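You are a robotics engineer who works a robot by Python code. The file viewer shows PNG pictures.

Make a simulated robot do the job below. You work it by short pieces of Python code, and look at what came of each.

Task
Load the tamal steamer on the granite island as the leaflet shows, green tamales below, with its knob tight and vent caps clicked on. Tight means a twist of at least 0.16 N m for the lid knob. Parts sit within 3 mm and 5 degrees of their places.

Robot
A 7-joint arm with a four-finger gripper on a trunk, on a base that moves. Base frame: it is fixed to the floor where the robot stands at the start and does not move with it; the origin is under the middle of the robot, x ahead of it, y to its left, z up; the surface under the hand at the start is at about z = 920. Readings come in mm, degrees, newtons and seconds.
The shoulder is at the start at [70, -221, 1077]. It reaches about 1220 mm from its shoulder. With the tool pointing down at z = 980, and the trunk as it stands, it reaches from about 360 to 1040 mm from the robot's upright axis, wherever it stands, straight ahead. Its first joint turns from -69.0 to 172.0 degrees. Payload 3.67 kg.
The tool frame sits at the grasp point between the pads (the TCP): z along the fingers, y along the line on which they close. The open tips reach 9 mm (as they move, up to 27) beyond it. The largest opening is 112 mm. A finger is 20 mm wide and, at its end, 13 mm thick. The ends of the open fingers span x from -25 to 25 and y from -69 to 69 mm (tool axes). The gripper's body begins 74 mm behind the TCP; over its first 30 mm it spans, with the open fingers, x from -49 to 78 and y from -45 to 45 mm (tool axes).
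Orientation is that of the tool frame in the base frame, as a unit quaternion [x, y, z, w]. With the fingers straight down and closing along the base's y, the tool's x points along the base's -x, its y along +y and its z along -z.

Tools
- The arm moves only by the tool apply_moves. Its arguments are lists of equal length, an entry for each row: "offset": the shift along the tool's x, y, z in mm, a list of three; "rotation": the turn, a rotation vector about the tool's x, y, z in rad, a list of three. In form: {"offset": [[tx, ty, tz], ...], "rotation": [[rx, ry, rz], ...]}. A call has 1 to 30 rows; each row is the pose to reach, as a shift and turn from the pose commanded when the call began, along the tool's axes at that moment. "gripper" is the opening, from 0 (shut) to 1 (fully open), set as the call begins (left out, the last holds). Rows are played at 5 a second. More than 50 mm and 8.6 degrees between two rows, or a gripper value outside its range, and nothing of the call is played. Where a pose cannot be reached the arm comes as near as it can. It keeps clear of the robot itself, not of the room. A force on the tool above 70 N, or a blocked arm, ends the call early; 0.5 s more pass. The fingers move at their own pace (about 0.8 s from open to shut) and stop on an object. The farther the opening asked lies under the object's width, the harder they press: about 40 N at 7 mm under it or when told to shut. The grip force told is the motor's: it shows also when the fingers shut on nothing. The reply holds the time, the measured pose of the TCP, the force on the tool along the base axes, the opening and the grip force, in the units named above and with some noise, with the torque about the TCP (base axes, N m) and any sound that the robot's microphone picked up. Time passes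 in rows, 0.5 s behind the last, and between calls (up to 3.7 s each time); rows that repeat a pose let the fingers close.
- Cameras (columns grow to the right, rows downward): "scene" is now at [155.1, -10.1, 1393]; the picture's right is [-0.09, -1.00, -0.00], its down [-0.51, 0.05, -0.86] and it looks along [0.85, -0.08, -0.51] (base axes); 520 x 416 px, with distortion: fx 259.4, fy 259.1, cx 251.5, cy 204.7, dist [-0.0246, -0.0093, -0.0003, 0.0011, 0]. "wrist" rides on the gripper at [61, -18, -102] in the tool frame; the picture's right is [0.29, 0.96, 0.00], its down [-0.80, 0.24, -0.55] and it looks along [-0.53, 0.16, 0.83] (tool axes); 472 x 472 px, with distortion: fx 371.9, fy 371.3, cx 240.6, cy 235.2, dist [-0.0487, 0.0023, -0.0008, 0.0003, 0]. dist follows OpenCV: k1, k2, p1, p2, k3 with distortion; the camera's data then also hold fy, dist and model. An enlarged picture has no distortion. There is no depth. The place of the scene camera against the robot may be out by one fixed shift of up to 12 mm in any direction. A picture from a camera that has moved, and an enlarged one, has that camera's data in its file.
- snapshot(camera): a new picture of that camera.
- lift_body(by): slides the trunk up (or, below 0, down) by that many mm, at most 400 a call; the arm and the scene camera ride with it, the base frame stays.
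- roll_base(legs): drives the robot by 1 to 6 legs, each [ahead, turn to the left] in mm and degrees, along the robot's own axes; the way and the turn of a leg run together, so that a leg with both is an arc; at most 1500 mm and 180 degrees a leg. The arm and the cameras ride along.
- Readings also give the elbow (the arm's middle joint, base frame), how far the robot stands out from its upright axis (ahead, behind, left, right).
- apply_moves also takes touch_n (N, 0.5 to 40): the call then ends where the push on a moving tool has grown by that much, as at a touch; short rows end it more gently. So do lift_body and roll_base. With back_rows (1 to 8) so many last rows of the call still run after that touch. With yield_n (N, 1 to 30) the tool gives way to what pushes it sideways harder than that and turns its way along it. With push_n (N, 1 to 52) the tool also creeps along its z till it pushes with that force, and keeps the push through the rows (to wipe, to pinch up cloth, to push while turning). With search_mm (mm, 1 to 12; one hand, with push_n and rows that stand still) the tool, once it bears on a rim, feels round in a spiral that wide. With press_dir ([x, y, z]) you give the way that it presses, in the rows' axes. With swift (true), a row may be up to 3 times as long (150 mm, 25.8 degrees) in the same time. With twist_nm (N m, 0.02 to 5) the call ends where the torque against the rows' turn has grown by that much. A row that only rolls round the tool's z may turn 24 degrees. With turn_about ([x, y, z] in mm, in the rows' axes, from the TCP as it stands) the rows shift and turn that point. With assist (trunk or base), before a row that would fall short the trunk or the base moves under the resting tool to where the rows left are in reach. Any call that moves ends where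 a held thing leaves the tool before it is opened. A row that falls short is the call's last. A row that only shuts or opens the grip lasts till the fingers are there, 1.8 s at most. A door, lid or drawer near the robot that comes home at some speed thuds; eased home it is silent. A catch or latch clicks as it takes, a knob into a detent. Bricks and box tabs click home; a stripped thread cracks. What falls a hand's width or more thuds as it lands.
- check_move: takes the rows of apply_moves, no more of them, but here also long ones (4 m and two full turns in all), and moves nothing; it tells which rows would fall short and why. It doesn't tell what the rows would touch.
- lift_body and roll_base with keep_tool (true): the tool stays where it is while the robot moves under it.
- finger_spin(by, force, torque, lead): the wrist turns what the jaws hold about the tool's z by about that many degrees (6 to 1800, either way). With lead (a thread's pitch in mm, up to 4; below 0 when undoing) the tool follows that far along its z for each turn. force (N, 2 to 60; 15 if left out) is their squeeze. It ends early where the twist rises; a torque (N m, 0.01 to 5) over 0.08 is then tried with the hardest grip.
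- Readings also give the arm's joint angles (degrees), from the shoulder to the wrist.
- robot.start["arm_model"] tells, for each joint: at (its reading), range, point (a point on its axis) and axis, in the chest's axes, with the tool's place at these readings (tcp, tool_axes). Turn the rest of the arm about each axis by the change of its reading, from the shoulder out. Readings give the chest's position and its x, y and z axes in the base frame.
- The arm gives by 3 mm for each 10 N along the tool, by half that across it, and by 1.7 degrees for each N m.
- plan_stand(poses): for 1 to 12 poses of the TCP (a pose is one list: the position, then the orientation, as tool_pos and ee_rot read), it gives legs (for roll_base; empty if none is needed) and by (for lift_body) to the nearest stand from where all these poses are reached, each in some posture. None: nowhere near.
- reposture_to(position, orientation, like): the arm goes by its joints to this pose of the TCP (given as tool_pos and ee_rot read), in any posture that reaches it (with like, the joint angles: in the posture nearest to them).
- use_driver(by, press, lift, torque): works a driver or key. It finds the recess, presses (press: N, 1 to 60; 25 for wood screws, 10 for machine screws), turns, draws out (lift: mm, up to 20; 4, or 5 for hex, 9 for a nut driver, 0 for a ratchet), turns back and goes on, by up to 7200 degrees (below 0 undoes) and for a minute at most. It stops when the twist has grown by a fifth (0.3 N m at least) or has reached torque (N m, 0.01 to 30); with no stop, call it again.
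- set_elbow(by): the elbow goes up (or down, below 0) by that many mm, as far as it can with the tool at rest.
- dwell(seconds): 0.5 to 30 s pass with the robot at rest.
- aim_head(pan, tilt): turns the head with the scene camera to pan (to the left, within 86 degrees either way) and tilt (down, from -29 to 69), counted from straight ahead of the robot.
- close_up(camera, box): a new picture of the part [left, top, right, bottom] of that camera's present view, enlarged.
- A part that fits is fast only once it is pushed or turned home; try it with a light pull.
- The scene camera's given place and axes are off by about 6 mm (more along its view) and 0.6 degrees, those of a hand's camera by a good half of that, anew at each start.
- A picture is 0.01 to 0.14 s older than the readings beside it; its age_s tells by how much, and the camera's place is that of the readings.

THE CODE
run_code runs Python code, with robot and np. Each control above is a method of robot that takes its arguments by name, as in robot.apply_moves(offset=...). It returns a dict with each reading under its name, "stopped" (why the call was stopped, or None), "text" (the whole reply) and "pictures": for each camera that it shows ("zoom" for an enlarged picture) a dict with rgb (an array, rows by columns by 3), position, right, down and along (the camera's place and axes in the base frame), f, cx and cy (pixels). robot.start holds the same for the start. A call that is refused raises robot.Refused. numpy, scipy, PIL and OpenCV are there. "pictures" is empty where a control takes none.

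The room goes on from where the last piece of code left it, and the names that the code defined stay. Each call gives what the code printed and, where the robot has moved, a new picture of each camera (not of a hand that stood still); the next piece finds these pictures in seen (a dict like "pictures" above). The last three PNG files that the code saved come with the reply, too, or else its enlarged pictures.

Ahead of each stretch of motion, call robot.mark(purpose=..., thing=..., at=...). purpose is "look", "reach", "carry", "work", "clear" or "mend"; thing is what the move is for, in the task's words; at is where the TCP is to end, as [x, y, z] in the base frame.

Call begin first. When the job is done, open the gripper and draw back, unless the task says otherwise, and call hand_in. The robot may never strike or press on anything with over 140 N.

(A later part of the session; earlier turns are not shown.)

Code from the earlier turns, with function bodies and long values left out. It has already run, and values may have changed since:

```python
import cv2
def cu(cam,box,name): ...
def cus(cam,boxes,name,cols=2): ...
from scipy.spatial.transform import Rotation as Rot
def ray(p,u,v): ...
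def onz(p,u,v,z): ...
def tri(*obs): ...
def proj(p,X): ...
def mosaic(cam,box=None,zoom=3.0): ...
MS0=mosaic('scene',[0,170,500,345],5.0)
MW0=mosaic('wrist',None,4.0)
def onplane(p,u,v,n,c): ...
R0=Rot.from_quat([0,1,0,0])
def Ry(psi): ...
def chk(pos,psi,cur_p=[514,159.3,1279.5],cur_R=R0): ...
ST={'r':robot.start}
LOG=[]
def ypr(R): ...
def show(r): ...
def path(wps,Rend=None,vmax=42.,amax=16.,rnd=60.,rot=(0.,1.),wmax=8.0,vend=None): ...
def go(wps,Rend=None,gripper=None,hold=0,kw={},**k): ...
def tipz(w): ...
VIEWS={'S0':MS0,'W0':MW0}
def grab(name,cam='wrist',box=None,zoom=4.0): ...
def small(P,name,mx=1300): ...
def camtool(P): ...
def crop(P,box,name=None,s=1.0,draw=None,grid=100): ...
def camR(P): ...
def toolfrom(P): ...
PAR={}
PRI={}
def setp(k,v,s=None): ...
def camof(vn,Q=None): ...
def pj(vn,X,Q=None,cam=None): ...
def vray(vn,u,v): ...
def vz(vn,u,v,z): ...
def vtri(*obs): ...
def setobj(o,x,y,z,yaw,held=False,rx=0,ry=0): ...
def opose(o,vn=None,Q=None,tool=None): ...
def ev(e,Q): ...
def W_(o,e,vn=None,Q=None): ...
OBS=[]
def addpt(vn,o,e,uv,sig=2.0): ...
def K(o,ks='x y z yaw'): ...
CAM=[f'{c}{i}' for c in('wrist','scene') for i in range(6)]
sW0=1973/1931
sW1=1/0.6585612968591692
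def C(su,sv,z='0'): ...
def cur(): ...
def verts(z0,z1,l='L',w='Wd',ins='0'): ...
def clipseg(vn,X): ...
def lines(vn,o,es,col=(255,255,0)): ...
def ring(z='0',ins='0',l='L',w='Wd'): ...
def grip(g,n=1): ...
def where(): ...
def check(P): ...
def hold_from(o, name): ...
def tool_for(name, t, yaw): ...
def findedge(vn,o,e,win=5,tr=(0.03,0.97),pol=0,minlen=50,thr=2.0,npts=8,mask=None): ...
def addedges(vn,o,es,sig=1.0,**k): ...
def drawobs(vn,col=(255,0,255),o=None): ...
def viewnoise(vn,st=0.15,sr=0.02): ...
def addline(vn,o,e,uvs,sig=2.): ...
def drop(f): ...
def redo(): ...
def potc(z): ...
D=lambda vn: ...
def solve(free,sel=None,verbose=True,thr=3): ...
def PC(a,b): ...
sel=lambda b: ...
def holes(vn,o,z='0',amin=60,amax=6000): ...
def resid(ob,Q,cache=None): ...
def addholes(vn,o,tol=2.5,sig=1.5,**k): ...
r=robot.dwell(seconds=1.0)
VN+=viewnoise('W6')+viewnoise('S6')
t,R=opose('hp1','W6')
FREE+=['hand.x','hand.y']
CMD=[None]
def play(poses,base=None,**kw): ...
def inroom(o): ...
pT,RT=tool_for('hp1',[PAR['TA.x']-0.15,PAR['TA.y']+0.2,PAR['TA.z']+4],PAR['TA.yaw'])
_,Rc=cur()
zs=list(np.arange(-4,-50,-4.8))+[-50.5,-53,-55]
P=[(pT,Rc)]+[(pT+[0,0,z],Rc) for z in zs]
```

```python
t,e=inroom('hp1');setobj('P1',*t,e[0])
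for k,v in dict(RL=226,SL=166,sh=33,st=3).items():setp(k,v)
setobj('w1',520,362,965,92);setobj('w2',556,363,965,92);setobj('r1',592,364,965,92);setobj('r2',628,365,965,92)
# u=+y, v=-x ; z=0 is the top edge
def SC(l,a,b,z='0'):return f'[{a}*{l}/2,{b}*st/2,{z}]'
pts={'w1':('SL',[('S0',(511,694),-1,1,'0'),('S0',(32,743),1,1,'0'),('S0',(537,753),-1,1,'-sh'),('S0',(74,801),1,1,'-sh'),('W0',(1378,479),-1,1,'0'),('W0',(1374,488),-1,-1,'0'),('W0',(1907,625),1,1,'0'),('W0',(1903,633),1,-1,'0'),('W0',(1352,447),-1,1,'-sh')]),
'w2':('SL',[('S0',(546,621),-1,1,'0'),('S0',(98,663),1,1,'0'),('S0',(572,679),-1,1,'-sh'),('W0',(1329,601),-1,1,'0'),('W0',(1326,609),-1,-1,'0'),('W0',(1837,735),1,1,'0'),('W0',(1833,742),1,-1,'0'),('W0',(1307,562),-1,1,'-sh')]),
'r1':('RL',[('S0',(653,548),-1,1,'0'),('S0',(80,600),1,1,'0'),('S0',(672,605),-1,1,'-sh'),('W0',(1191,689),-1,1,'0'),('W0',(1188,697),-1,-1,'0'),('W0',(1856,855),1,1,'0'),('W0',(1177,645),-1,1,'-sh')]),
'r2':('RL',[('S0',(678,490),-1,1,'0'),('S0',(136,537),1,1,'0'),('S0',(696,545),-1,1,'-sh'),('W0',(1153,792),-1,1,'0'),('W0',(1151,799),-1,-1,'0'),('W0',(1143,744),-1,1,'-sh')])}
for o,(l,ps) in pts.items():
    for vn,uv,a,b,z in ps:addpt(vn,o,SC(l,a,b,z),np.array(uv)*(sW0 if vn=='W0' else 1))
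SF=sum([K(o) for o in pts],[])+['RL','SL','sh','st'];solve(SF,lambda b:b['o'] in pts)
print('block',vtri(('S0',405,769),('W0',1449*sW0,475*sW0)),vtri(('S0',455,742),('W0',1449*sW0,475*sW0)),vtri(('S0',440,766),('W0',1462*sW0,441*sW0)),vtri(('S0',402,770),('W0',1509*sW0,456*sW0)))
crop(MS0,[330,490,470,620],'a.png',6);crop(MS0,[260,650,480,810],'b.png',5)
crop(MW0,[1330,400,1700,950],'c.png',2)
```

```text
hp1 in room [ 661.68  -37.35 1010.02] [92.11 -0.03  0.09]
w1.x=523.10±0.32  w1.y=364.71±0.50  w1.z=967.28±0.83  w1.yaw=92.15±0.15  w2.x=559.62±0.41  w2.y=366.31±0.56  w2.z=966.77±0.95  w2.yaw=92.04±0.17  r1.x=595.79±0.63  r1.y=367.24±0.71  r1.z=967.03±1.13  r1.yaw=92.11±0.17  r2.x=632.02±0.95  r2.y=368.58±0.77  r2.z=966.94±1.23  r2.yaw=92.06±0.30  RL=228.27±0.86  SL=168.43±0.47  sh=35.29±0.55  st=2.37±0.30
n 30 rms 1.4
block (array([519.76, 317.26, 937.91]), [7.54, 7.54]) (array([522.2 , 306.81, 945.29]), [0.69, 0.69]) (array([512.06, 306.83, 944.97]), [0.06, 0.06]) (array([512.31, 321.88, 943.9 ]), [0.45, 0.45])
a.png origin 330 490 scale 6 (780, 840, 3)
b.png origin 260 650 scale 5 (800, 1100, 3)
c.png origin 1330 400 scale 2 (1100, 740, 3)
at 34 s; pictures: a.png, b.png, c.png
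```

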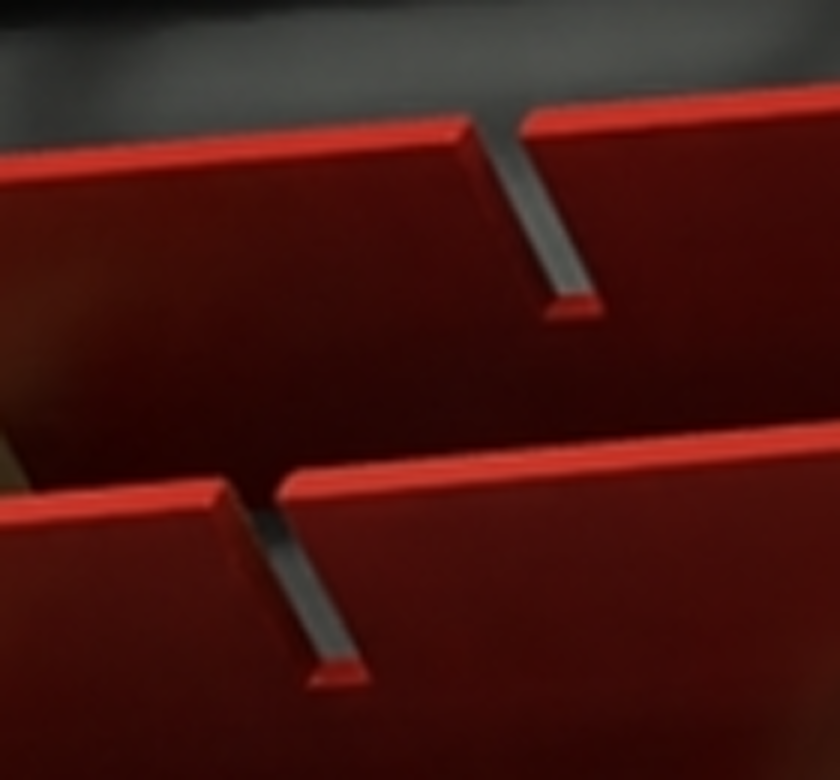

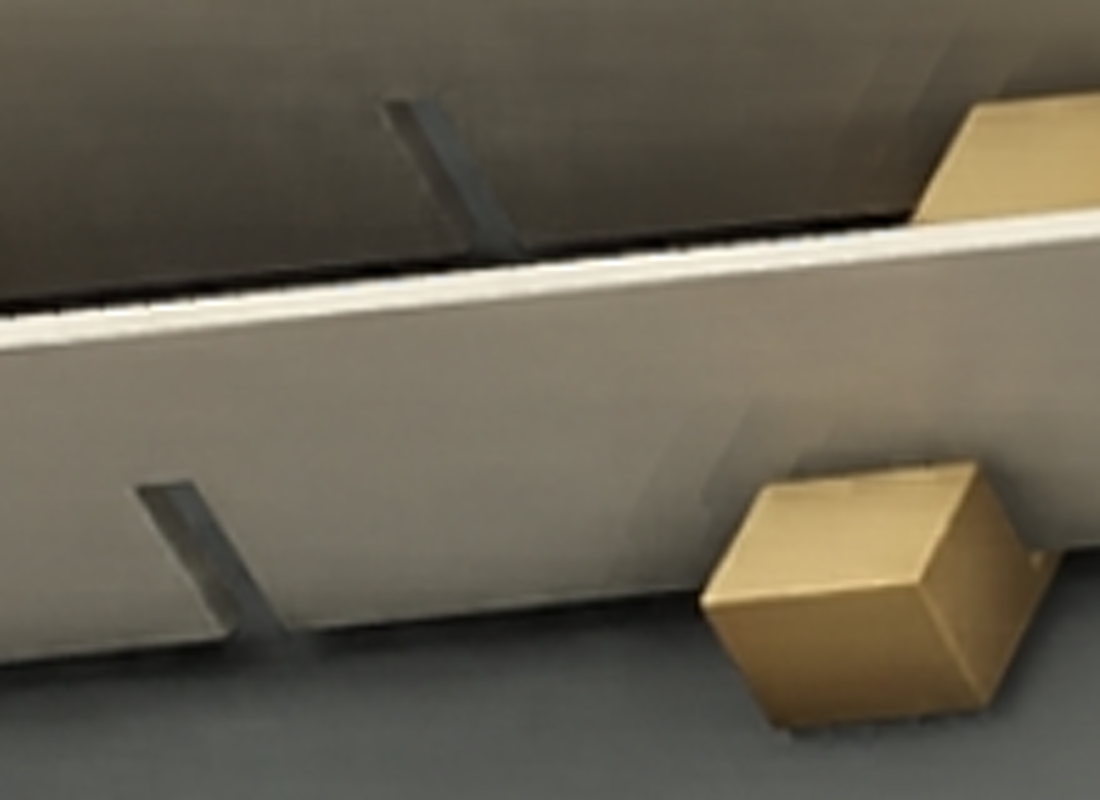

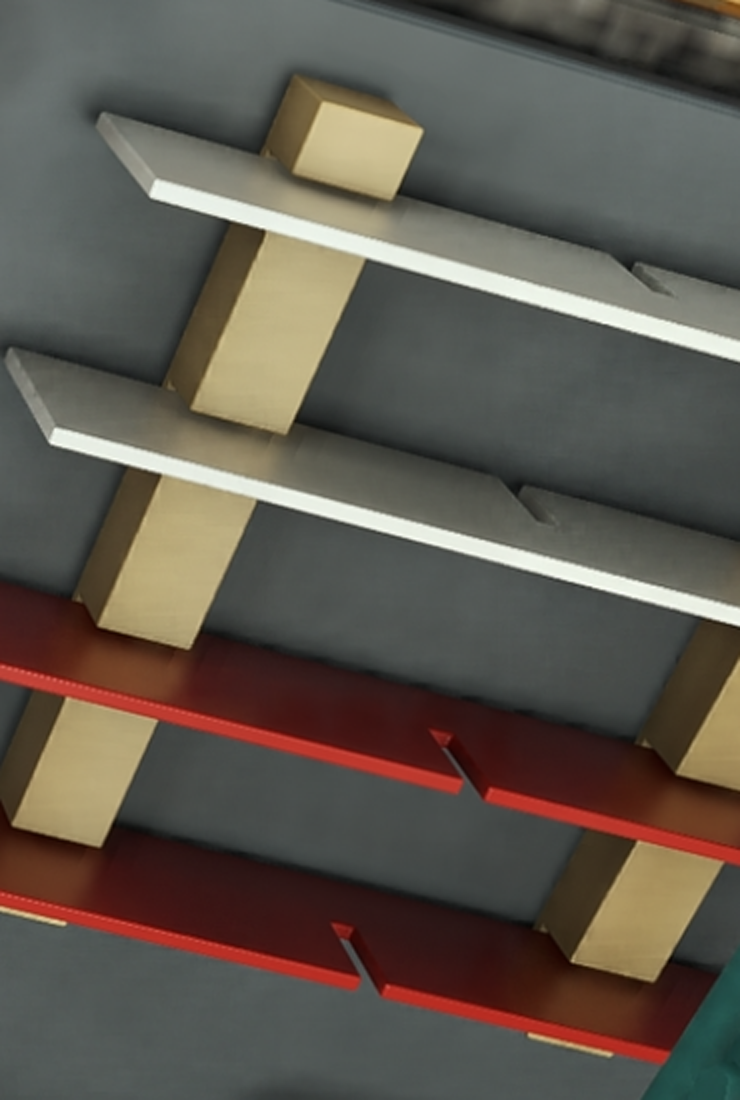

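```python
PAR['st']=3.0
def hand_for(X,R):
    # tool position that puts the middle between the pads at X
    return np.array(X,float)-(R*R0.inv()).apply([PAR['hand.x'],PAR['hand.y'],0])
p0,_=cur()
robot.mark(purpose='clear',thing='first perforated plate',at=p0.tolist())
grip(0.34)
Rg=Ry(PAR['r2.yaw']-180);g=hand_for(W_('r2','[-44,0,8.5]'),Rg);print(g)
hv=g+[0,0,32]
P=path([[p0[0],p0[1],1135],[hv[0],hv[1]-10,1115],hv],Rg,vmax=45,amax=14,rnd=[40,80],rot=(0.15,0.9),wmax=8.4)
if check(P):
    robot.mark(purpose='reach',thing='first red divider strip',at=g.tolist())
    play(P);grab('W8');small(VIEWS['W8'],'a.png');grab('S8','scene',[170,160,330,300],6.0);small(VIEWS['S8'],'b.png')
```

```text
t 35.0 pos [ 661.   -37.8 1045.2] yaw/ty/tx [ 1.83  0.23 -0.  ] F [-0.9, 0.8, 0.5] T [-0.01, -0.07, -0.01] w 37.7 gf 0.4 stopped None
    mean force: [-0.01, -0.25, -0.53] | joint angles: [149.5, 13.8, 35.0, 108.1, -33.0, -57.2, 44.1] | joints allow a turn about the tool's z of: [140.0, -240.0] | chest position: [0.3, -0.5, 1077.0]
[632.35 324.85 975.44]
21 rows: every row is in reach
t 40.8 pos [ 632.2  324.  1006.3] yaw/ty/tx [-88.06   0.16   0.16] F [-0.5, 0.4, -0.4] T [0.0, 0.01, -0.04] w 37.7 gf 0.1 stopped None
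    joint angles: [137.9, -15.1, 51.6, 83.0, -27.2, -61.4, 150.8] | joints allow a turn about the tool's z of: [0.0, -340.0] | chest position: [0.3, -0.1, 1076.7]
    at [ 632.25  324.95 1006.19] [-88.05   0.23   0.22]  off aim [-0.1   0.1  -1.25]  meas-cmd [-1.62  2.92  0.08] [-0.02  0.21  0.24]
a.png scale 0.6585612968591692
b.png scale 1
at 41 s; pictures: scene, wrist, a.png, b.png
```

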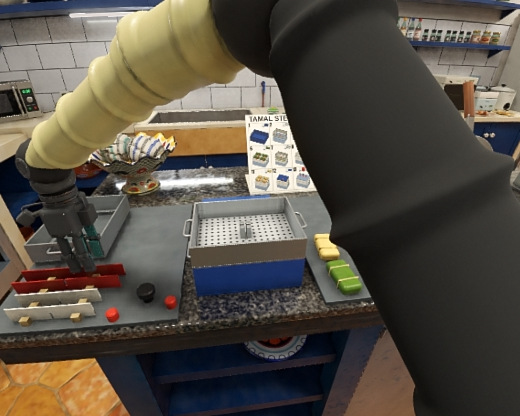

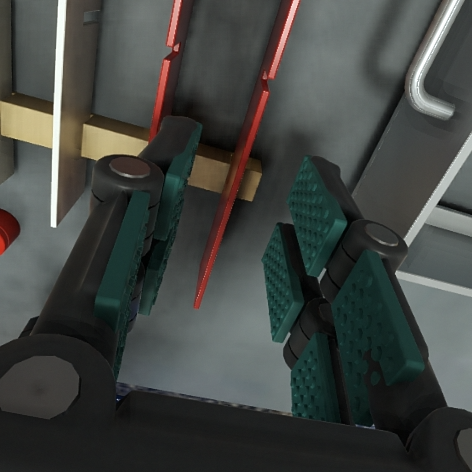

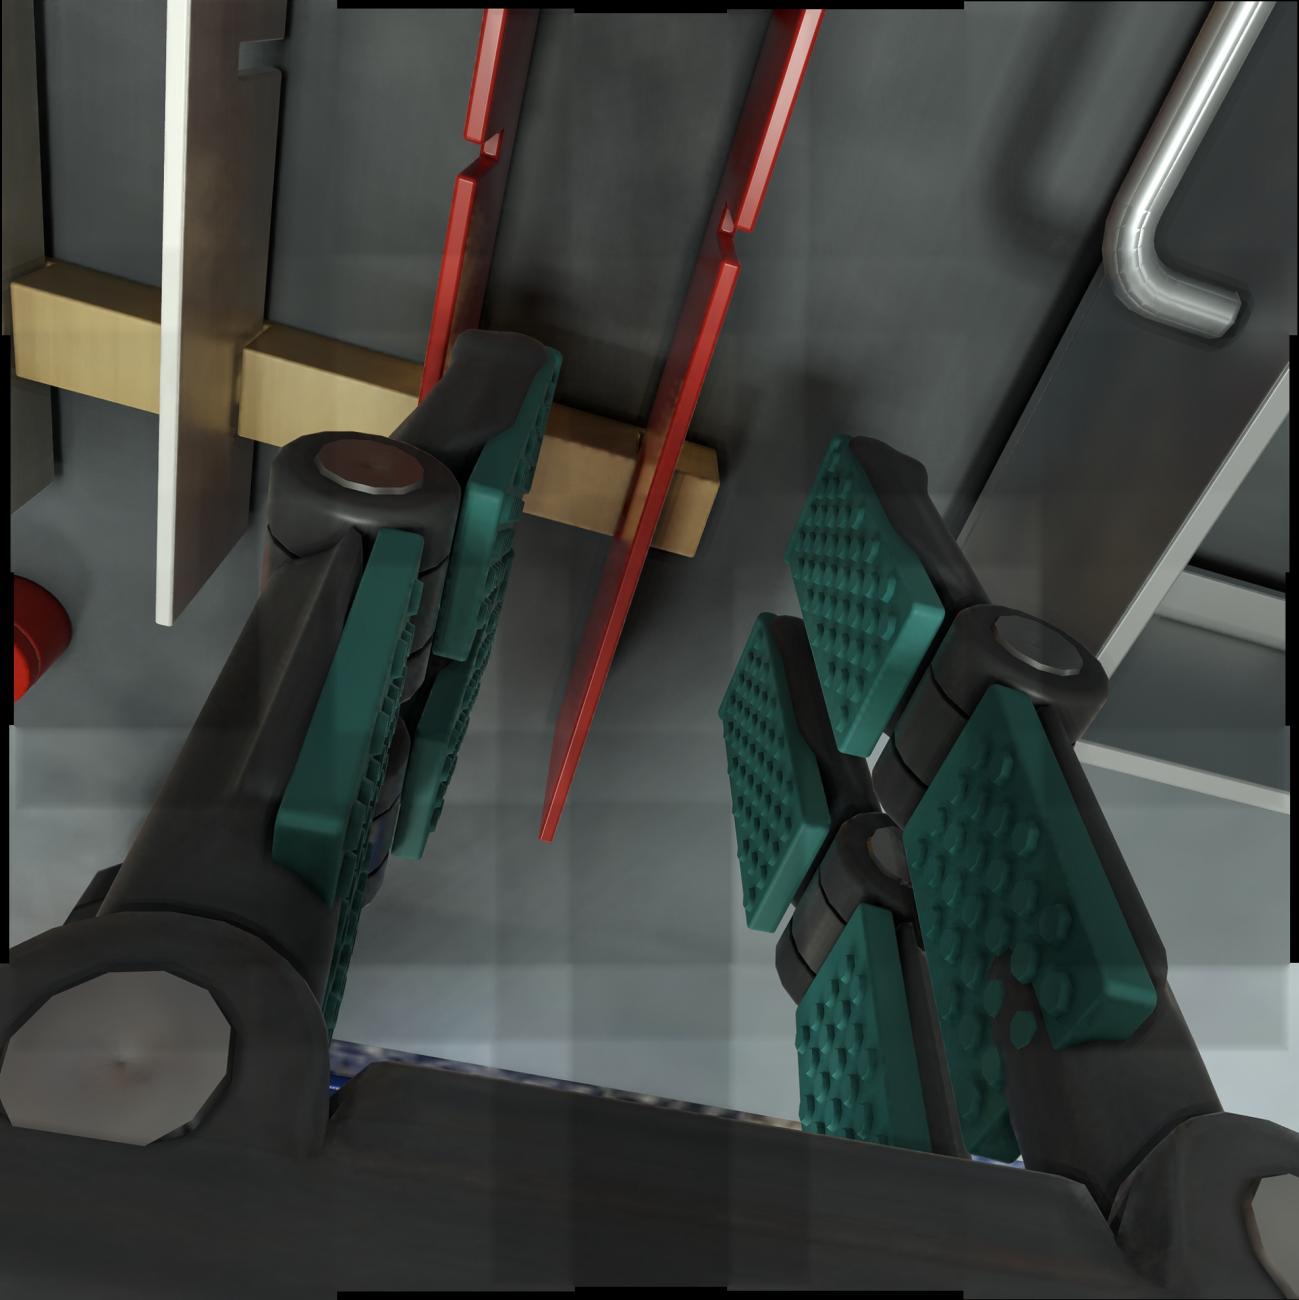

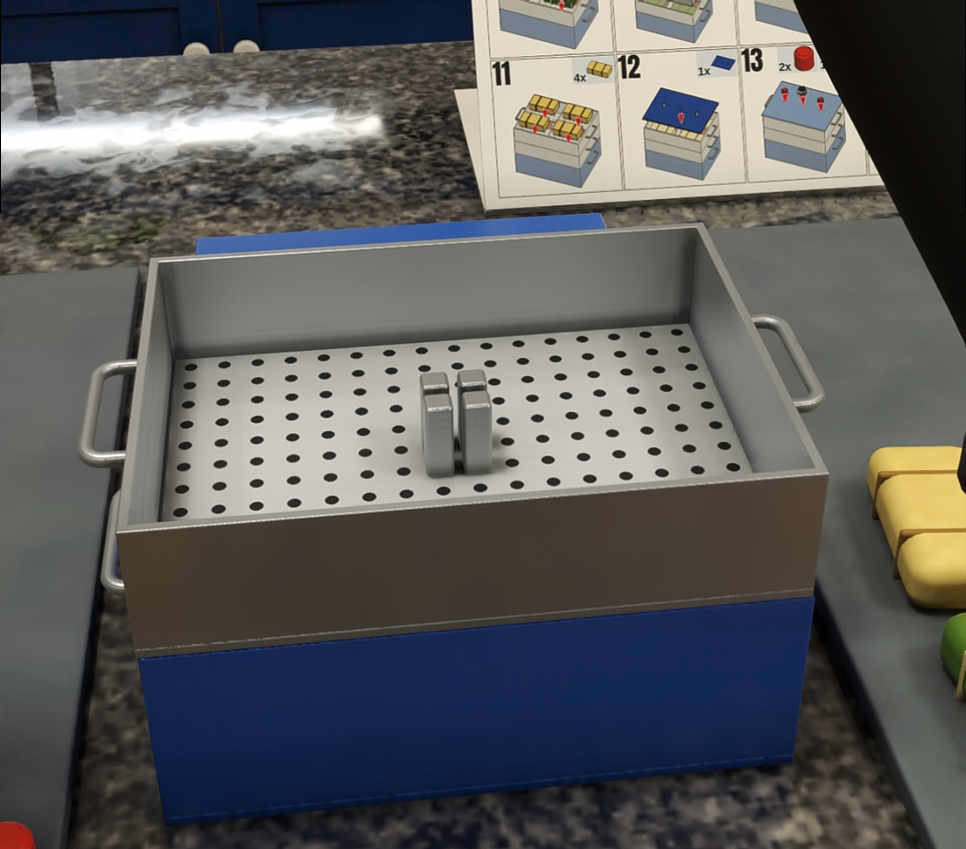

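```python
setp('nw',4.6)
def sedges(l,z='0'):return [f'[[-{l}/2,{b}*st/2,{z}],[{l}/2,{b}*st/2,{z}]]' for b in(1,-1)]
for o,e,uv in [('r2','[-RL/2,st/2,0]',(539,839)),('r2','[-RL/2,-st/2,0]',(552,842)),('r2','[nw/2,0,0]',(745,229)),('r2','[-nw/2,0,0]',(731,264)),('r1','[nw/2,0,0]',(473,139)),('r1','[-nw/2,0,0]',(467,179)),('w2','[-SL/2,st/2,0]',(156,622)),('w2','[-SL/2,-st/2,0]',(172,626)),('w2','[-SL/2,-st/2,-sh]',(249,525)),('tB',C(-1,-1),(1062,751))][:-1]:addpt('W8',o,e,np.array(uv)*sW1,2)
solve(SF+['nw'],lambda b:b['o'] in pts)
for o,l in(('r2','RL'),('r1','RL'),('w2','SL')):addedges('W8',o,sedges(l),win=5,minlen=150)
for o,l in(('r2','RL'),('r1','RL'),('w2','SL'),('w1','SL')):
    for vn in('W0','S0'):addedges(vn,o,sedges(l),win=2,minlen=150)
addedges('W8','tB',[ring()[1],ring('0','tw')[1],ring()[2],ring('0','tw')[2]],win=8,minlen=150)
addedges('S8','TA',ring()+ring('0','tw')+verts('0','-Ht')[::3],win=3,minlen=80)
addedges('S8','pot',[ring()[3],ring('-Hp')[3]]+verts('0','-Hp')[::3],win=3,minlen=80)
VN+=viewnoise('W8')+viewnoise('S8');FREE+=SF+['nw']
solve(FREE+VN,thr=99)
D=sum([lines('W8',o,sedges(l)) for o,l in(('r2','RL'),('r1','RL'),('w2','SL'))],[])+drawobs('W8')
crop(VIEWS['W8'],[150,0,1400,1350],'a.png',1,D)
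```

```text
w1.x=522.99±0.32  w1.y=364.36±0.49  w1.z=968.09±0.80  w1.yaw=92.20±0.15  w2.x=559.15±0.20  w2.y=364.77±0.22  w2.z=969.22±0.30  w2.yaw=92.29±0.15  r1.x=595.62±0.12  r1.y=365.66±0.12  r1.z=968.75±0.44  r1.yaw=92.11±0.16  r2.x=631.78±0.14  r2.y=366.93±0.13  r2.z=969.76±0.32  r2.yaw=91.94±0.11  RL=226.84±0.43  SL=167.96±0.43  sh=36.38±0.40  st=2.69±0.18  nw=4.73±0.17
n 39 rms 2.44
   big S0 w1 p [-1*SL/2,1*st/2,0] [-3.56 -1.  ]
   big S0 w1 p [1*SL/2,1*st/2,-sh] [3.22 1.91]
   big S0 w2 p [-1*SL/2,1*st/2,0] [-0.22 -3.93]
   big W0 w2 p [-1*SL/2,-1*st/2,0] [-3.24  1.57]
   big W0 w2 p [-1*SL/2,1*st/2,-sh] [-3.53 -0.68]
   big W0 r1 p [1*RL/2,1*st/2,0] [-4.56  0.31]
   big S0 r2 p [-1*RL/2,1*st/2,0] [-2.42 -3.31]
   big S0 r2 p [1*RL/2,1*st/2,0] [ 2.46 -4.78]
   big W8 w2 p [-SL/2,-st/2,0] [-0.44 -3.08]
wrist0=2.72±0.16  wrist1=-5.26±0.79  wrist2=0.46±1.17  wrist3=-0.02±0.03  wrist4=0.01±0.03  wrist5=-0.06±0.03  scene0=-2.87±0.50  scene1=-1.66±1.24  scene2=9.88±0.76  scene3=0.34±0.02  scene4=-0.28±0.04  scene5=0.01±0.03  pot.x=662.18±0.20  pot.y=-37.62±0.17  pot.z=1002.63±1.41  pot.yaw=91.97±0.05  tA.x=816.47±0.25  tA.y=221.53±0.18  tA.z=997.01±1.41  tA.yaw=2.07±0.04  tB.x=809.90±0.31  tB.y=415.84±0.29  tB.z=996.82±1.43  tB.yaw=2.07±0.06  lid.x=902.43±0.56  lid.y=-29.54±0.46  lid.z=933.54±1.54  lid.yaw=92.01±0.16  hA.x=-1.46±0.22  hA.y=89.79±0.22  hA.z=7.42±1.41  hA.yaw=0.05±0.06  hA.rx=-1.36±0.05  hA.ry=-0.38±0.06  L=240.39±0.15  Wd=179.91±0.14  Hp=84.61±0.15  Ht=55.18±0.40  LL=246.50±1.04  LW=185.92±0.76  vy=70.19±0.43  vh=12.59±0.55  xo=24.67±0.29  xi=5.38±0.23  hw1=19.03±0.25  hw1t=17.34±0.26  zt1=-25.95±0.68  zp1=17.62±0.89  ky1=30.14±0.32  kz1=22.66±1.34  kx=26.29±0.66  tw=3.65±0.03  twp=3.70±0.05  led=10.51±0.15  zl=-51.59±0.19  TA.x=662.31±0.29  TA.y=-36.77±0.19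  TA.z=1058.56±1.42  TA.yaw=92.03±0.06  p1.x=858.04±0.22  p1.y=-285.86±0.22  p1.z=933.93±1.42  p1.yaw=2.04±0.04  p2.x=864.76±0.26  p2.y=-476.07±0.35  p2.z=934.51±1.42  p2.yaw=2.02±0.06  PL=230.00±0.22  PW=170.01±0.17  hp1.x=2.27±0.24  hp1.y=0.97±0.18  hp1.z=-33.94±1.41  hp1.yaw=90.28±0.04  hp1.rx=0.11±0.04  hp1.ry=-0.20±0.04  hand.x=0.10±0.71  hand.y=0.85±0.25  w1.x=522.98±0.23  w1.y=363.86±0.34  w1.z=968.41±1.43  w1.yaw=92.04±0.07  w2.x=558.91±0.21  w2.y=364.65±0.26  w2.z=968.82±1.42  w2.yaw=92.03±0.06  r1.x=595.05±0.19  r1.y=365.75±0.21  r1.z=968.71±1.42  r1.yaw=92.00±0.06  r2.x=631.51±0.18  r2.y=367.17±0.22  r2.z=970.01±1.43  r2.yaw=91.91±0.05  RL=227.06±0.45  SL=167.96±0.36  sh=36.36±0.37  st=2.32±0.03  nw=4.74±0.17
n 295 rms 1.61
a.png origin 150 0 scale 1 (1350, 1250, 3)
at 41 s; pictures: a.png
```

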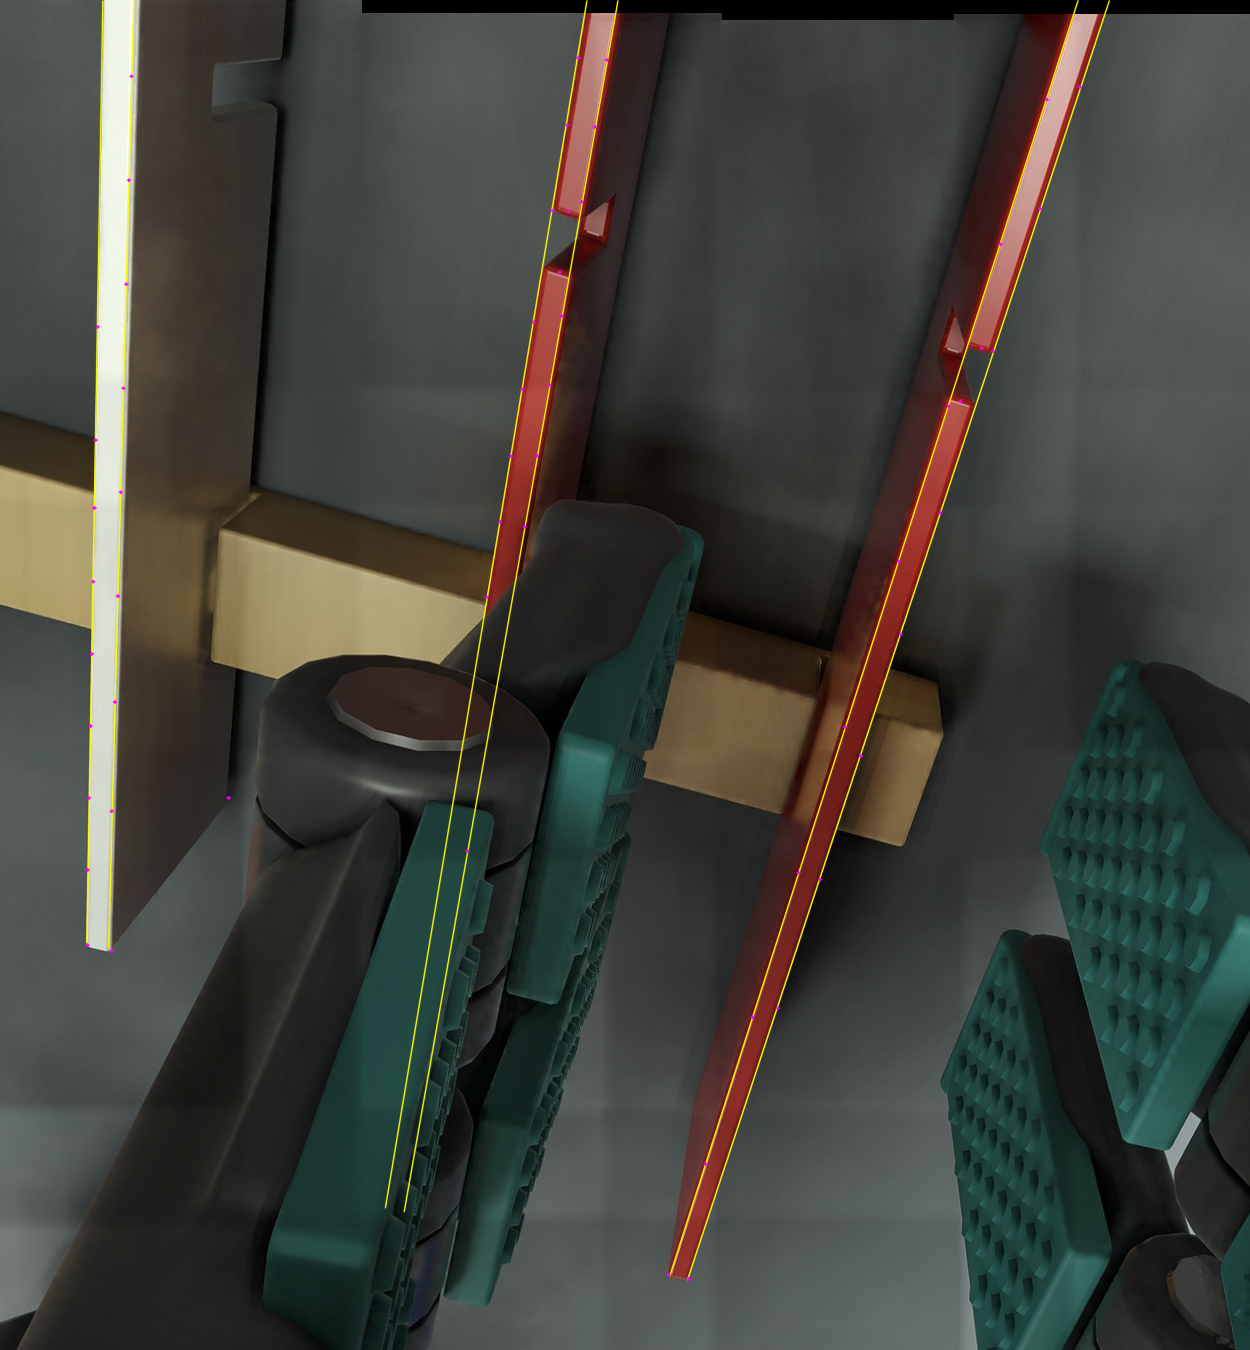

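```python
Rg=Ry(PAR['r2.yaw']-180);g=hand_for(W_('r2','[-44,0,0]'),Rg);g[2]=977;print(g)
robot.mark(purpose='reach',thing='first red divider strip',at=g.tolist())
play(path([g+[0,0,14],g],Rg,vmax=10,amax=6,rnd=5),gripper=0.16)
```

```text
[632.12 323.26 977.  ]
t 42.3 pos [633.6 320.6 978.5] yaw/ty/tx [-88.05  -0.32   0.17] F [1.2, -0.1, 0.1] T [-0.01, 0.01, -0.03] w 17.9 gf 0.1 stopped None
    joint angles: [137.2, -16.0, 49.9, 84.5, -27.5, -58.4, 150.9] | joints allow a turn about the tool's z of: [0.0, -340.0] | chest position: [0.3, 0.0, 1076.7]
    at [632.25 320.81 976.13] [-87.92  -0.25   0.06]  off aim [ 0.13 -2.46 -0.87]  meas-cmd [-1.59  0.59 -0.8 ] [ 0.15 -0.04  0.3 ]
at 42 s; pictures: scene, wrist
```

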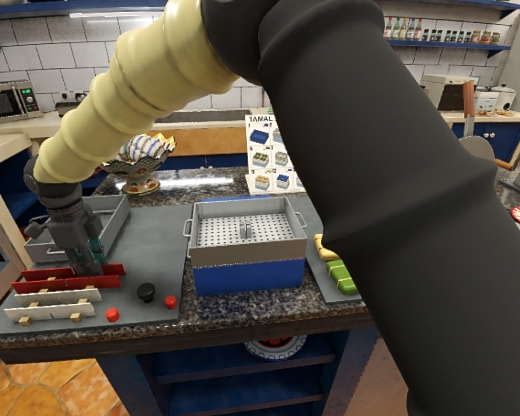

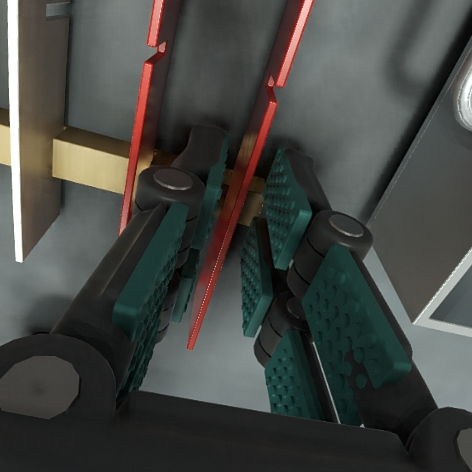

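```python
CMD[0]=(CMD[0][0]+[-1.6,0.6,-0.4],Rot.from_euler('zyx',[0.08,-0.03,0.15],degrees=True)*CMD[0][1])
def path(wps,Rend=None,vmax=42.,amax=16.,rnd=60.,rot=(0.,1.),wmax=8.0,base=None,dec=None):
    p0,Rc=base or CMD[0];pts=[p0]+[np.array(w,float) for w in wps]
    if Rend is None:Rend=Rc
    dense=[pts[0]]
    for i in range(1,len(pts)-1):
        a,b,c=pts[i-1],pts[i],pts[i+1];la,lc=np.linalg.norm(b-a),np.linalg.norm(c-b)
        rr=rnd[i-1] if hasattr(rnd,'__len__') else rnd
        ra=min(rr,la*(0.5 if i>1 else 0.6));rc=min(rr,lc*(0.5 if i<len(pts)-2 else 0.7))
        s=b+(a-b)/la*ra;e=b+(c-b)/lc*rc
        for t in np.linspace(0,1,20):dense.append((1-t)**2*s+2*t*(1-t)*b+t*t*e)
    dense.append(pts[-1]);dense=np.array(dense)
    S=np.r_[0,np.cumsum(np.linalg.norm(np.diff(dense,axis=0),axis=1))];L=max(S[-1],1e-6)
    rv=(Rc.inv()*Rend).as_rotvec();dec=dec or amax*0.7
    for n in range(2,31):
        t=(np.arange(n)+0.5)/n;k=(vmax/amax)/n;k2=(vmax/dec)/n
        v=np.minimum(1,np.minimum(t/k,(1-t)/k2));s=np.cumsum(v)/v.sum()
        u=np.clip((s-rot[0])/(rot[1]-rot[0]),0,1);u=0.6*u+0.4*(u*u*(3-2*u))
        ds=np.diff(np.r_[0,s])*L;du=np.diff(np.r_[0,u])*np.degrees(np.linalg.norm(rv))
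        if ds.max()<=vmax and du.max()<=wmax and ds[0]<=amax:break
    else: raise Exception('too long')
    return [(np.array([np.interp(si*L,S,dense[:,j]) for j in range(3)]),Rc*Rot.from_rotvec(rv*ui)) for si,ui in zip(s,u)]
def rows(poses,base=None):
    p0,Rc=base or CMD[0]
    return [Rc.inv().apply(p-p0).tolist() for p,R in poses],[(Rc.inv()*R).as_rotvec().tolist() for p,R in poses]
def check(P):
    off,rot=rows(P);t=robot.check_move(offset=off,rotation=rot)['text'];print(len(P),'rows:',t);return t.startswith('every row')
def play(poses,base=None,**kw):
    off,rot=rows(poses,base)
    r=robot.apply_moves(offset=off,rotation=rot,**kw);ST['r']=r;show(r)
    cp,cR=CMD[0];CMD[0]=(cp+cR.apply(off[-1]),cR*Rot.from_rotvec(rot[-1]))
    p,R=cur()
    if r['stopped']:
        import re
        m=re.search(r'row (\d+)',r['stopped'])
        if m:
            i=min(int(m.group(1)),len(off))-1;CMD[0]=(cp+cR.apply(off[i]),cR*Rot.from_rotvec(rot[i]))
        CMD[0][0][2]=p[2]
    print('    at',p,ypr(R),' off aim',p-poses[-1][0],' meas-cmd',p-CMD[0][0],ypr(R)-ypr(CMD[0][1]))
    LOG.append(dict({k:v for k,v in r.items() if k!='pictures'},off=off,rot=rot,meas=(p,R),cmd=(CMD[0][0].copy(),CMD[0][1])))
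    return r
# placed plate, from its holes in the scene view
t,R=opose('hp1',tool=VIEWS['W7']['tool']);setobj('P1',*t,np.degrees(np.arctan2(R[1,0],R[0,0])));print('P1',t)
def holes_near(vn,o,rad=0.42,sig=1.0,zone=None):
    P=VIEWS[vn];g=P['rgb'].astype(np.float32).mean(2);H,Wi=g.shape;I=[];UV=[]
    for i in np.arange(-7.5,8):
        for j in np.arange(-5.5,6):
            c=np.array([i*PAR['PL']/16,j*PAR['PW']/12,0]);X=W_(o,np.array([c,c+[1,0,0],c+[0,1,0]]),vn)
            if (X[0]-camof(vn)[0])@camof(vn)[1][:,2]<30:continue
            q=pj(vn,X);A=np.stack([q[1]-q[0],q[2]-q[0]],1);u=q[0].copy();ok=True
            if not(20<u[0]<Wi-20 and 20<u[1]<H-20):continue
            a,b=np.meshgrid(np.arange(-6,6.01,.25),np.arange(-6,6.01,.25));rr=np.hypot(a,b)
            for it in range(3):
                s=cv2.remap(g,(u[0]+A[0,0]*a+A[0,1]*b).astype(np.float32),(u[1]+A[1,0]*a+A[1,1]*b).astype(np.float32),cv2.INTER_LINEAR)
                bg=np.median(s[(rr>4.8)&(rr<6)]);w=np.clip(1-s/max(bg,1)-0.15,0,0.45)*(rr<5.5)
                if w.sum()<20:ok=False;break
                u=u+A@[(w*a).sum()/w.sum(),(w*b).sum()/w.sum()]
            if ok and s[rr<2].max()<0.65*bg and s[(rr>4.4)&(rr<6)].min()>0.8*bg and s[(rr>4.6)&(rr<6)].max()<1.25*bg and np.linalg.norm(np.linalg.solve(A,u-q[0]))<4:I.append((i,j));UV.append(u)
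    drop(lambda b:b['vn']==vn and b['o']==o and b['kind']=='P');I=np.array(I);print(vn,o,'holes',len(I))
    if len(I)>3:OBS.append(dict(vn=vn,o=o,kind='P',e='np.c_[np.array(%s)*PL/16,np.array(%s)*PW/12,np.zeros(%d)]'%(I[:,0].tolist(),I[:,1].tolist(),len(I)),uv=np.array(UV),sig=sig))
holes_near('S8','P1');solve(K('P1'),lambda b:b['o']=='P1')
r=grip(0.0);p0,_=where();hold_from('r2','hr2')
if 1.5<r['width']<6:
    pT,RT=tool_for('hr2',[PAR['P1.x'],PAR['P1.y'],PAR['TA.z']+8+36],PAR['P1.yaw']);print(pT,ypr(RT))
    p0=CMD[0][0]
    P=path([[p0[0],p0[1],1135],[pT[0],pT[1],1135],pT],RT,vmax=42,amax=9,rnd=[80,25],rot=(0.2,0.9))
    if check(P):
        robot.mark(purpose='carry',thing='first red divider strip',at=[pT[0],pT[1],1053])
        play(P)
        grab('W9');small(VIEWS['W9'],'a.png');grab('S9','scene',[170,160,330,300],6.0);small(VIEWS['S9'],'b.png')
```

```text
P1 [ 661.54  -37.65 1010.08]
S8 P1 holes 92
P1.x=661.78±0.33  P1.y=-37.27±0.06  P1.z=1010.31±0.24  P1.yaw=92.03±0.05
n 1 rms 0.38
t 42.9 pos [633.6 320.4 978.3] yaw/ty/tx [-88.06   0.     0.16] F [-1.5, -0.5, 0.6] T [-0.02, 0.02, -0.02] w 2.8 gf 36.0 stopped None
    mean force: [-0.94, 0.04, -0.02] | joint angles: [137.1, -15.9, 49.9, 84.4, -27.4, -58.5, 150.9] | joints allow a turn about the tool's z of: [0.0, -340.0] | chest position: [0.3, -0.2, 1076.7]
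settled [632.84 320.42 977.  ] [-87.98  -0.05   0.02]
hr2 [-46.76   0.32  -7.  ] 179.88147552232212 [-0.05 -0.02 -0.  ]
[ 663.2   -84.01 1109.54] [-87.85  -0.05   0.02]
19 rows: every row is in reach
t 47.2 pos [ 663.   -83.4 1110.9] yaw/ty/tx [-88.06  -0.16   0.  ] F [0.8, 0.1, -0.9] T [-0.03, -0.01, 0.03] w 2.8 gf 36.0 stopped None
    joint angles: [150.9, 22.1, 39.2, 106.2, -37.8, -67.1, 134.5] | joints allow a turn about the tool's z of: [80.0, -330.0] | chest position: [-0.2, -1.4, 1078.0]
    at [ 663.21  -81.7  1111.  ] [-87.93  -0.12  -0.05]  off aim [0.01 2.32 1.46]  meas-cmd [0.01 2.32 1.46] [-0.08 -0.07 -0.07]
a.png scale 0.6585612968591692
b.png scale 1
at 47 s; pictures: scene, wrist, a.png, b.png
```

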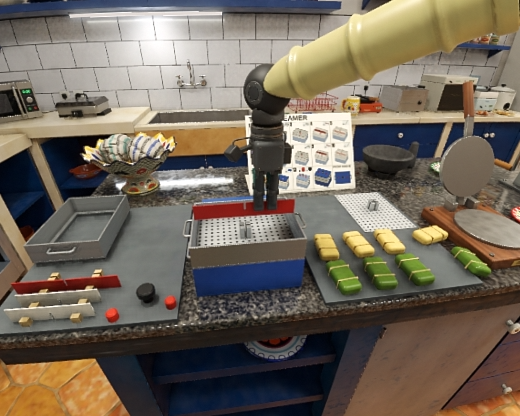

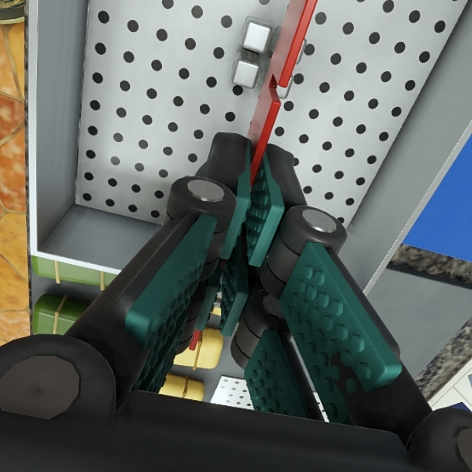

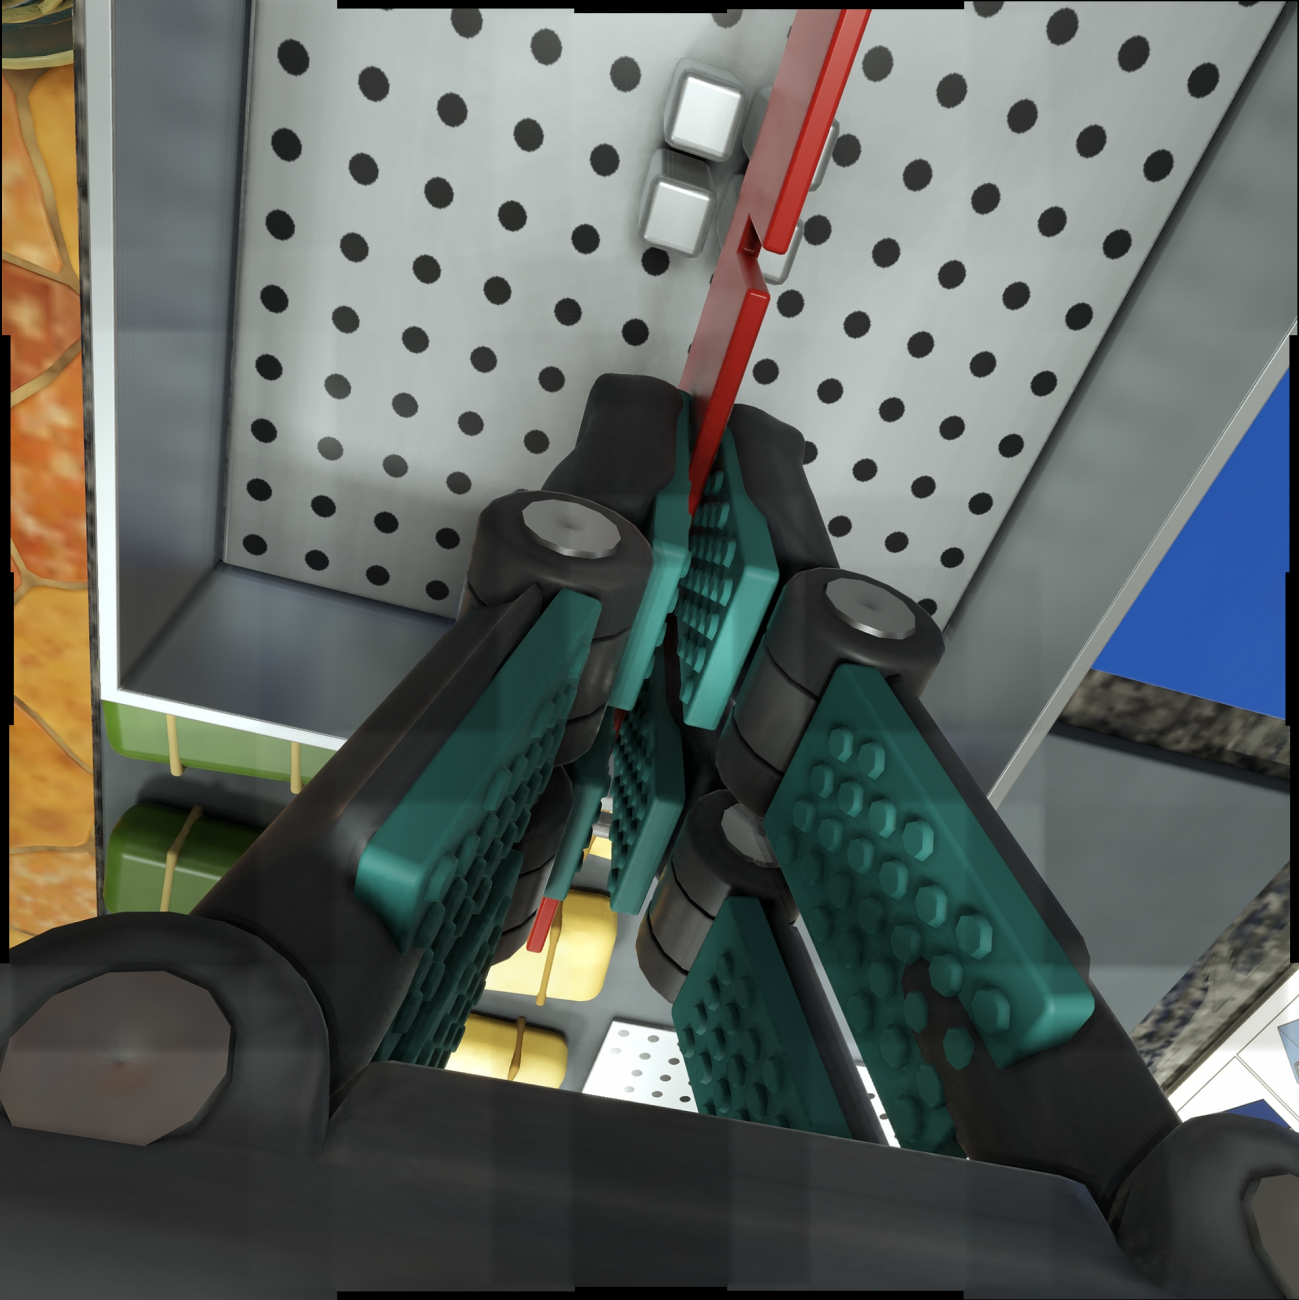

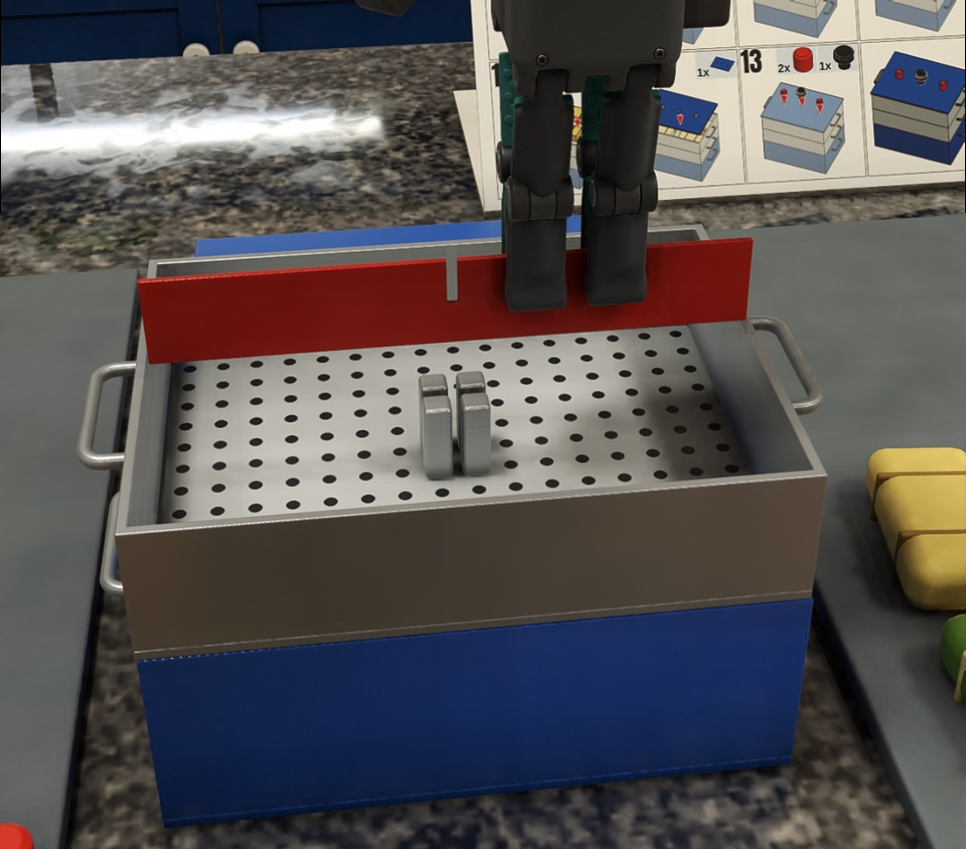

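```python
PAR['RL']=228;PRI['RL']=(228,0.3);PRI['SL']=(168,0.3);PRI['sh']=(36,0.3)
o='hr2'
for vn,e,uv,s in [('W9','[nw/2,0,0]',(774,251),sW1),('W9','[-nw/2,0,0]',(758,294),sW1),('W9','[-RL/2,0,0]',(534,950),sW1),
  ('S9','[RL/2,st/2,0]',(138,282),1),('S9','[-RL/2,st/2,0]',(753,241),1),('S9','[RL/2,st/2,-sh]',(149,363),1),('S9','[-RL/2,st/2,-sh]',(746,319),1)]:addpt(vn,o,e,np.array(uv)*s,1.5)
HF=K(o,'x y z yaw rx ry');solve(HF,lambda b:b['o']==o)
holes_near('W9','P1');holes_near('S9','P1')
addedges('W9',o,[sedges('RL','-sh')[0]],win=8,minlen=150,tr=(0.4,0.8));addedges('W9',o,[sedges('RL')[1]],win=8,minlen=150,tr=(0.4,0.8))
addedges('S9',o,[sedges('RL','-sh')[0],sedges('RL')[1]],win=3,minlen=150)
addedges('W9','TA',ring()[1:]+ring('0','tw')[1:],win=6,minlen=200)
addedges('S9','TA',[ring()[3],ring('0','tw')[3]]+verts('0','-Ht')[::3],win=3,minlen=80)
VN+=viewnoise('W9')+viewnoise('S9');FREE+=HF+K('P1')
solve(FREE+VN,thr=99)
inroom(o)
setp('ph',32)
def post(z='ph'):
    return [f'[[{a},{b},{z}],[{c},{d},{z}]]' for a,b,c,d in[(-12.5,2.3,12.5,2.3),(-12.5,-2.3,12.5,-2.3),(2.3,-12.5,2.3,12.5),(-2.3,-12.5,-2.3,12.5),(-12.5,12.5,12.5,12.5),(-12.5,-12.5,12.5,-12.5),(12.5,-12.5,12.5,12.5),(-12.5,-12.5,-12.5,12.5)]]
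D=lines('W9',o,sedges('RL')+sedges('RL','-sh'),(0,255,0))+lines('W9','P1',post())+drawobs('W9')
crop(VIEWS['W9'],[900,0,1450,650],'a.png',2,D)
```

```text
hr2.x=-45.03±0.10  hr2.y=1.06±0.10  hr2.z=-8.79±0.33  hr2.yaw=179.97±0.10  hr2.rx=1.11±1.37  hr2.ry=-0.35±0.14
n 7 rms 1.89
W9 P1 holes 63
S9 P1 holes 78
wrist0=2.57±0.14  wrist1=-4.93±0.79  wrist2=0.61±1.17  wrist3=-0.03±0.02  wrist4=0.01±0.02  wrist5=-0.04±0.03  scene0=-3.06±0.37  scene1=-2.32±1.23  scene2=9.90±0.76  scene3=0.32±0.02  scene4=-0.28±0.03  scene5=0.01±0.02  pot.x=662.21±0.18  pot.y=-37.54±0.13  pot.z=1003.09±1.41  pot.yaw=91.95±0.04  tA.x=816.64±0.23  tA.y=221.44±0.17  tA.z=997.32±1.42  tA.yaw=2.04±0.04  tB.x=810.12±0.29  tB.y=415.67±0.27  tB.z=997.15±1.43  tB.yaw=2.05±0.06  lid.x=902.72±0.55  lid.y=-29.56±0.46  lid.z=933.74±1.55  lid.yaw=91.98±0.16  hA.x=-1.53±0.19  hA.y=89.76±0.20  hA.z=7.89±1.41  hA.yaw=0.04±0.06  hA.rx=-1.39±0.05  hA.ry=-0.36±0.06  L=240.30±0.13  Wd=179.72±0.12  Hp=84.52±0.15  Ht=55.16±0.40  LL=246.50±1.04  LW=185.93±0.76  vy=70.22±0.43  vh=12.51±0.56  xo=24.68±0.29  xi=5.38±0.23  hw1=19.04±0.25  hw1t=17.35±0.26  zt1=-25.92±0.68  zp1=17.65±0.89  ky1=30.10±0.33  kz1=22.86±1.34  kx=26.37±0.67  tw=3.56±0.03  twp=3.70±0.05  led=10.60±0.15  zl=-51.54±0.19  TA.x=662.44±0.17  TA.y=-36.61±0.14  TA.z=1059.13±1.41  TA.yaw=92.05±0.04  p1.x=858.20±0.20  p1.y=-286.19±0.19  p1.z=933.87±1.42  p1.yaw=2.04±0.04  p2.x=864.88±0.25  p2.y=-476.55±0.29  p2.z=934.48±1.42  p2.yaw=2.00±0.05  PL=230.27±0.15  PW=170.16±0.12  hp1.x=2.86±0.19  hp1.y=1.00±0.16  hp1.z=-33.88±1.41  hp1.yaw=90.27±0.04  hp1.rx=0.11±0.04  hp1.ry=-0.20±0.04  hand.x=0.50±0.71  hand.y=0.82±0.24  w1.x=523.28±0.19  w1.y=363.76±0.32  w1.z=968.80±1.43  w1.yaw=92.03±0.07  w2.x=559.18±0.17  w2.y=364.59±0.24  w2.z=969.21±1.42  w2.yaw=92.01±0.06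  r1.x=595.26±0.16  r1.y=365.55±0.20  r1.z=969.18±1.42  r1.yaw=91.98±0.06  r2.x=631.64±0.16  r2.y=366.99±0.20  r2.z=970.42±1.43  r2.yaw=91.90±0.05  RL=227.65±0.22  SL=167.96±0.23  sh=35.80±0.16  st=2.32±0.03  nw=4.66±0.11  hr2.x=-44.62±0.16  hr2.y=0.65±0.17  hr2.z=-8.34±1.41  hr2.yaw=179.88±0.07  hr2.rx=-0.31±0.09  hr2.ry=-0.15±0.08  P1.x=662.79±0.17  P1.y=-37.06±0.14  P1.z=1010.30±1.41  P1.yaw=92.04±0.04
n 317 rms 1.58
hr2 in room [ 662.27  -37.09 1102.61] [91.95  0.18 -0.21]
a.png origin 900 0 scale 2 (1300, 1100, 3)
at 47 s; pictures: a.png
```

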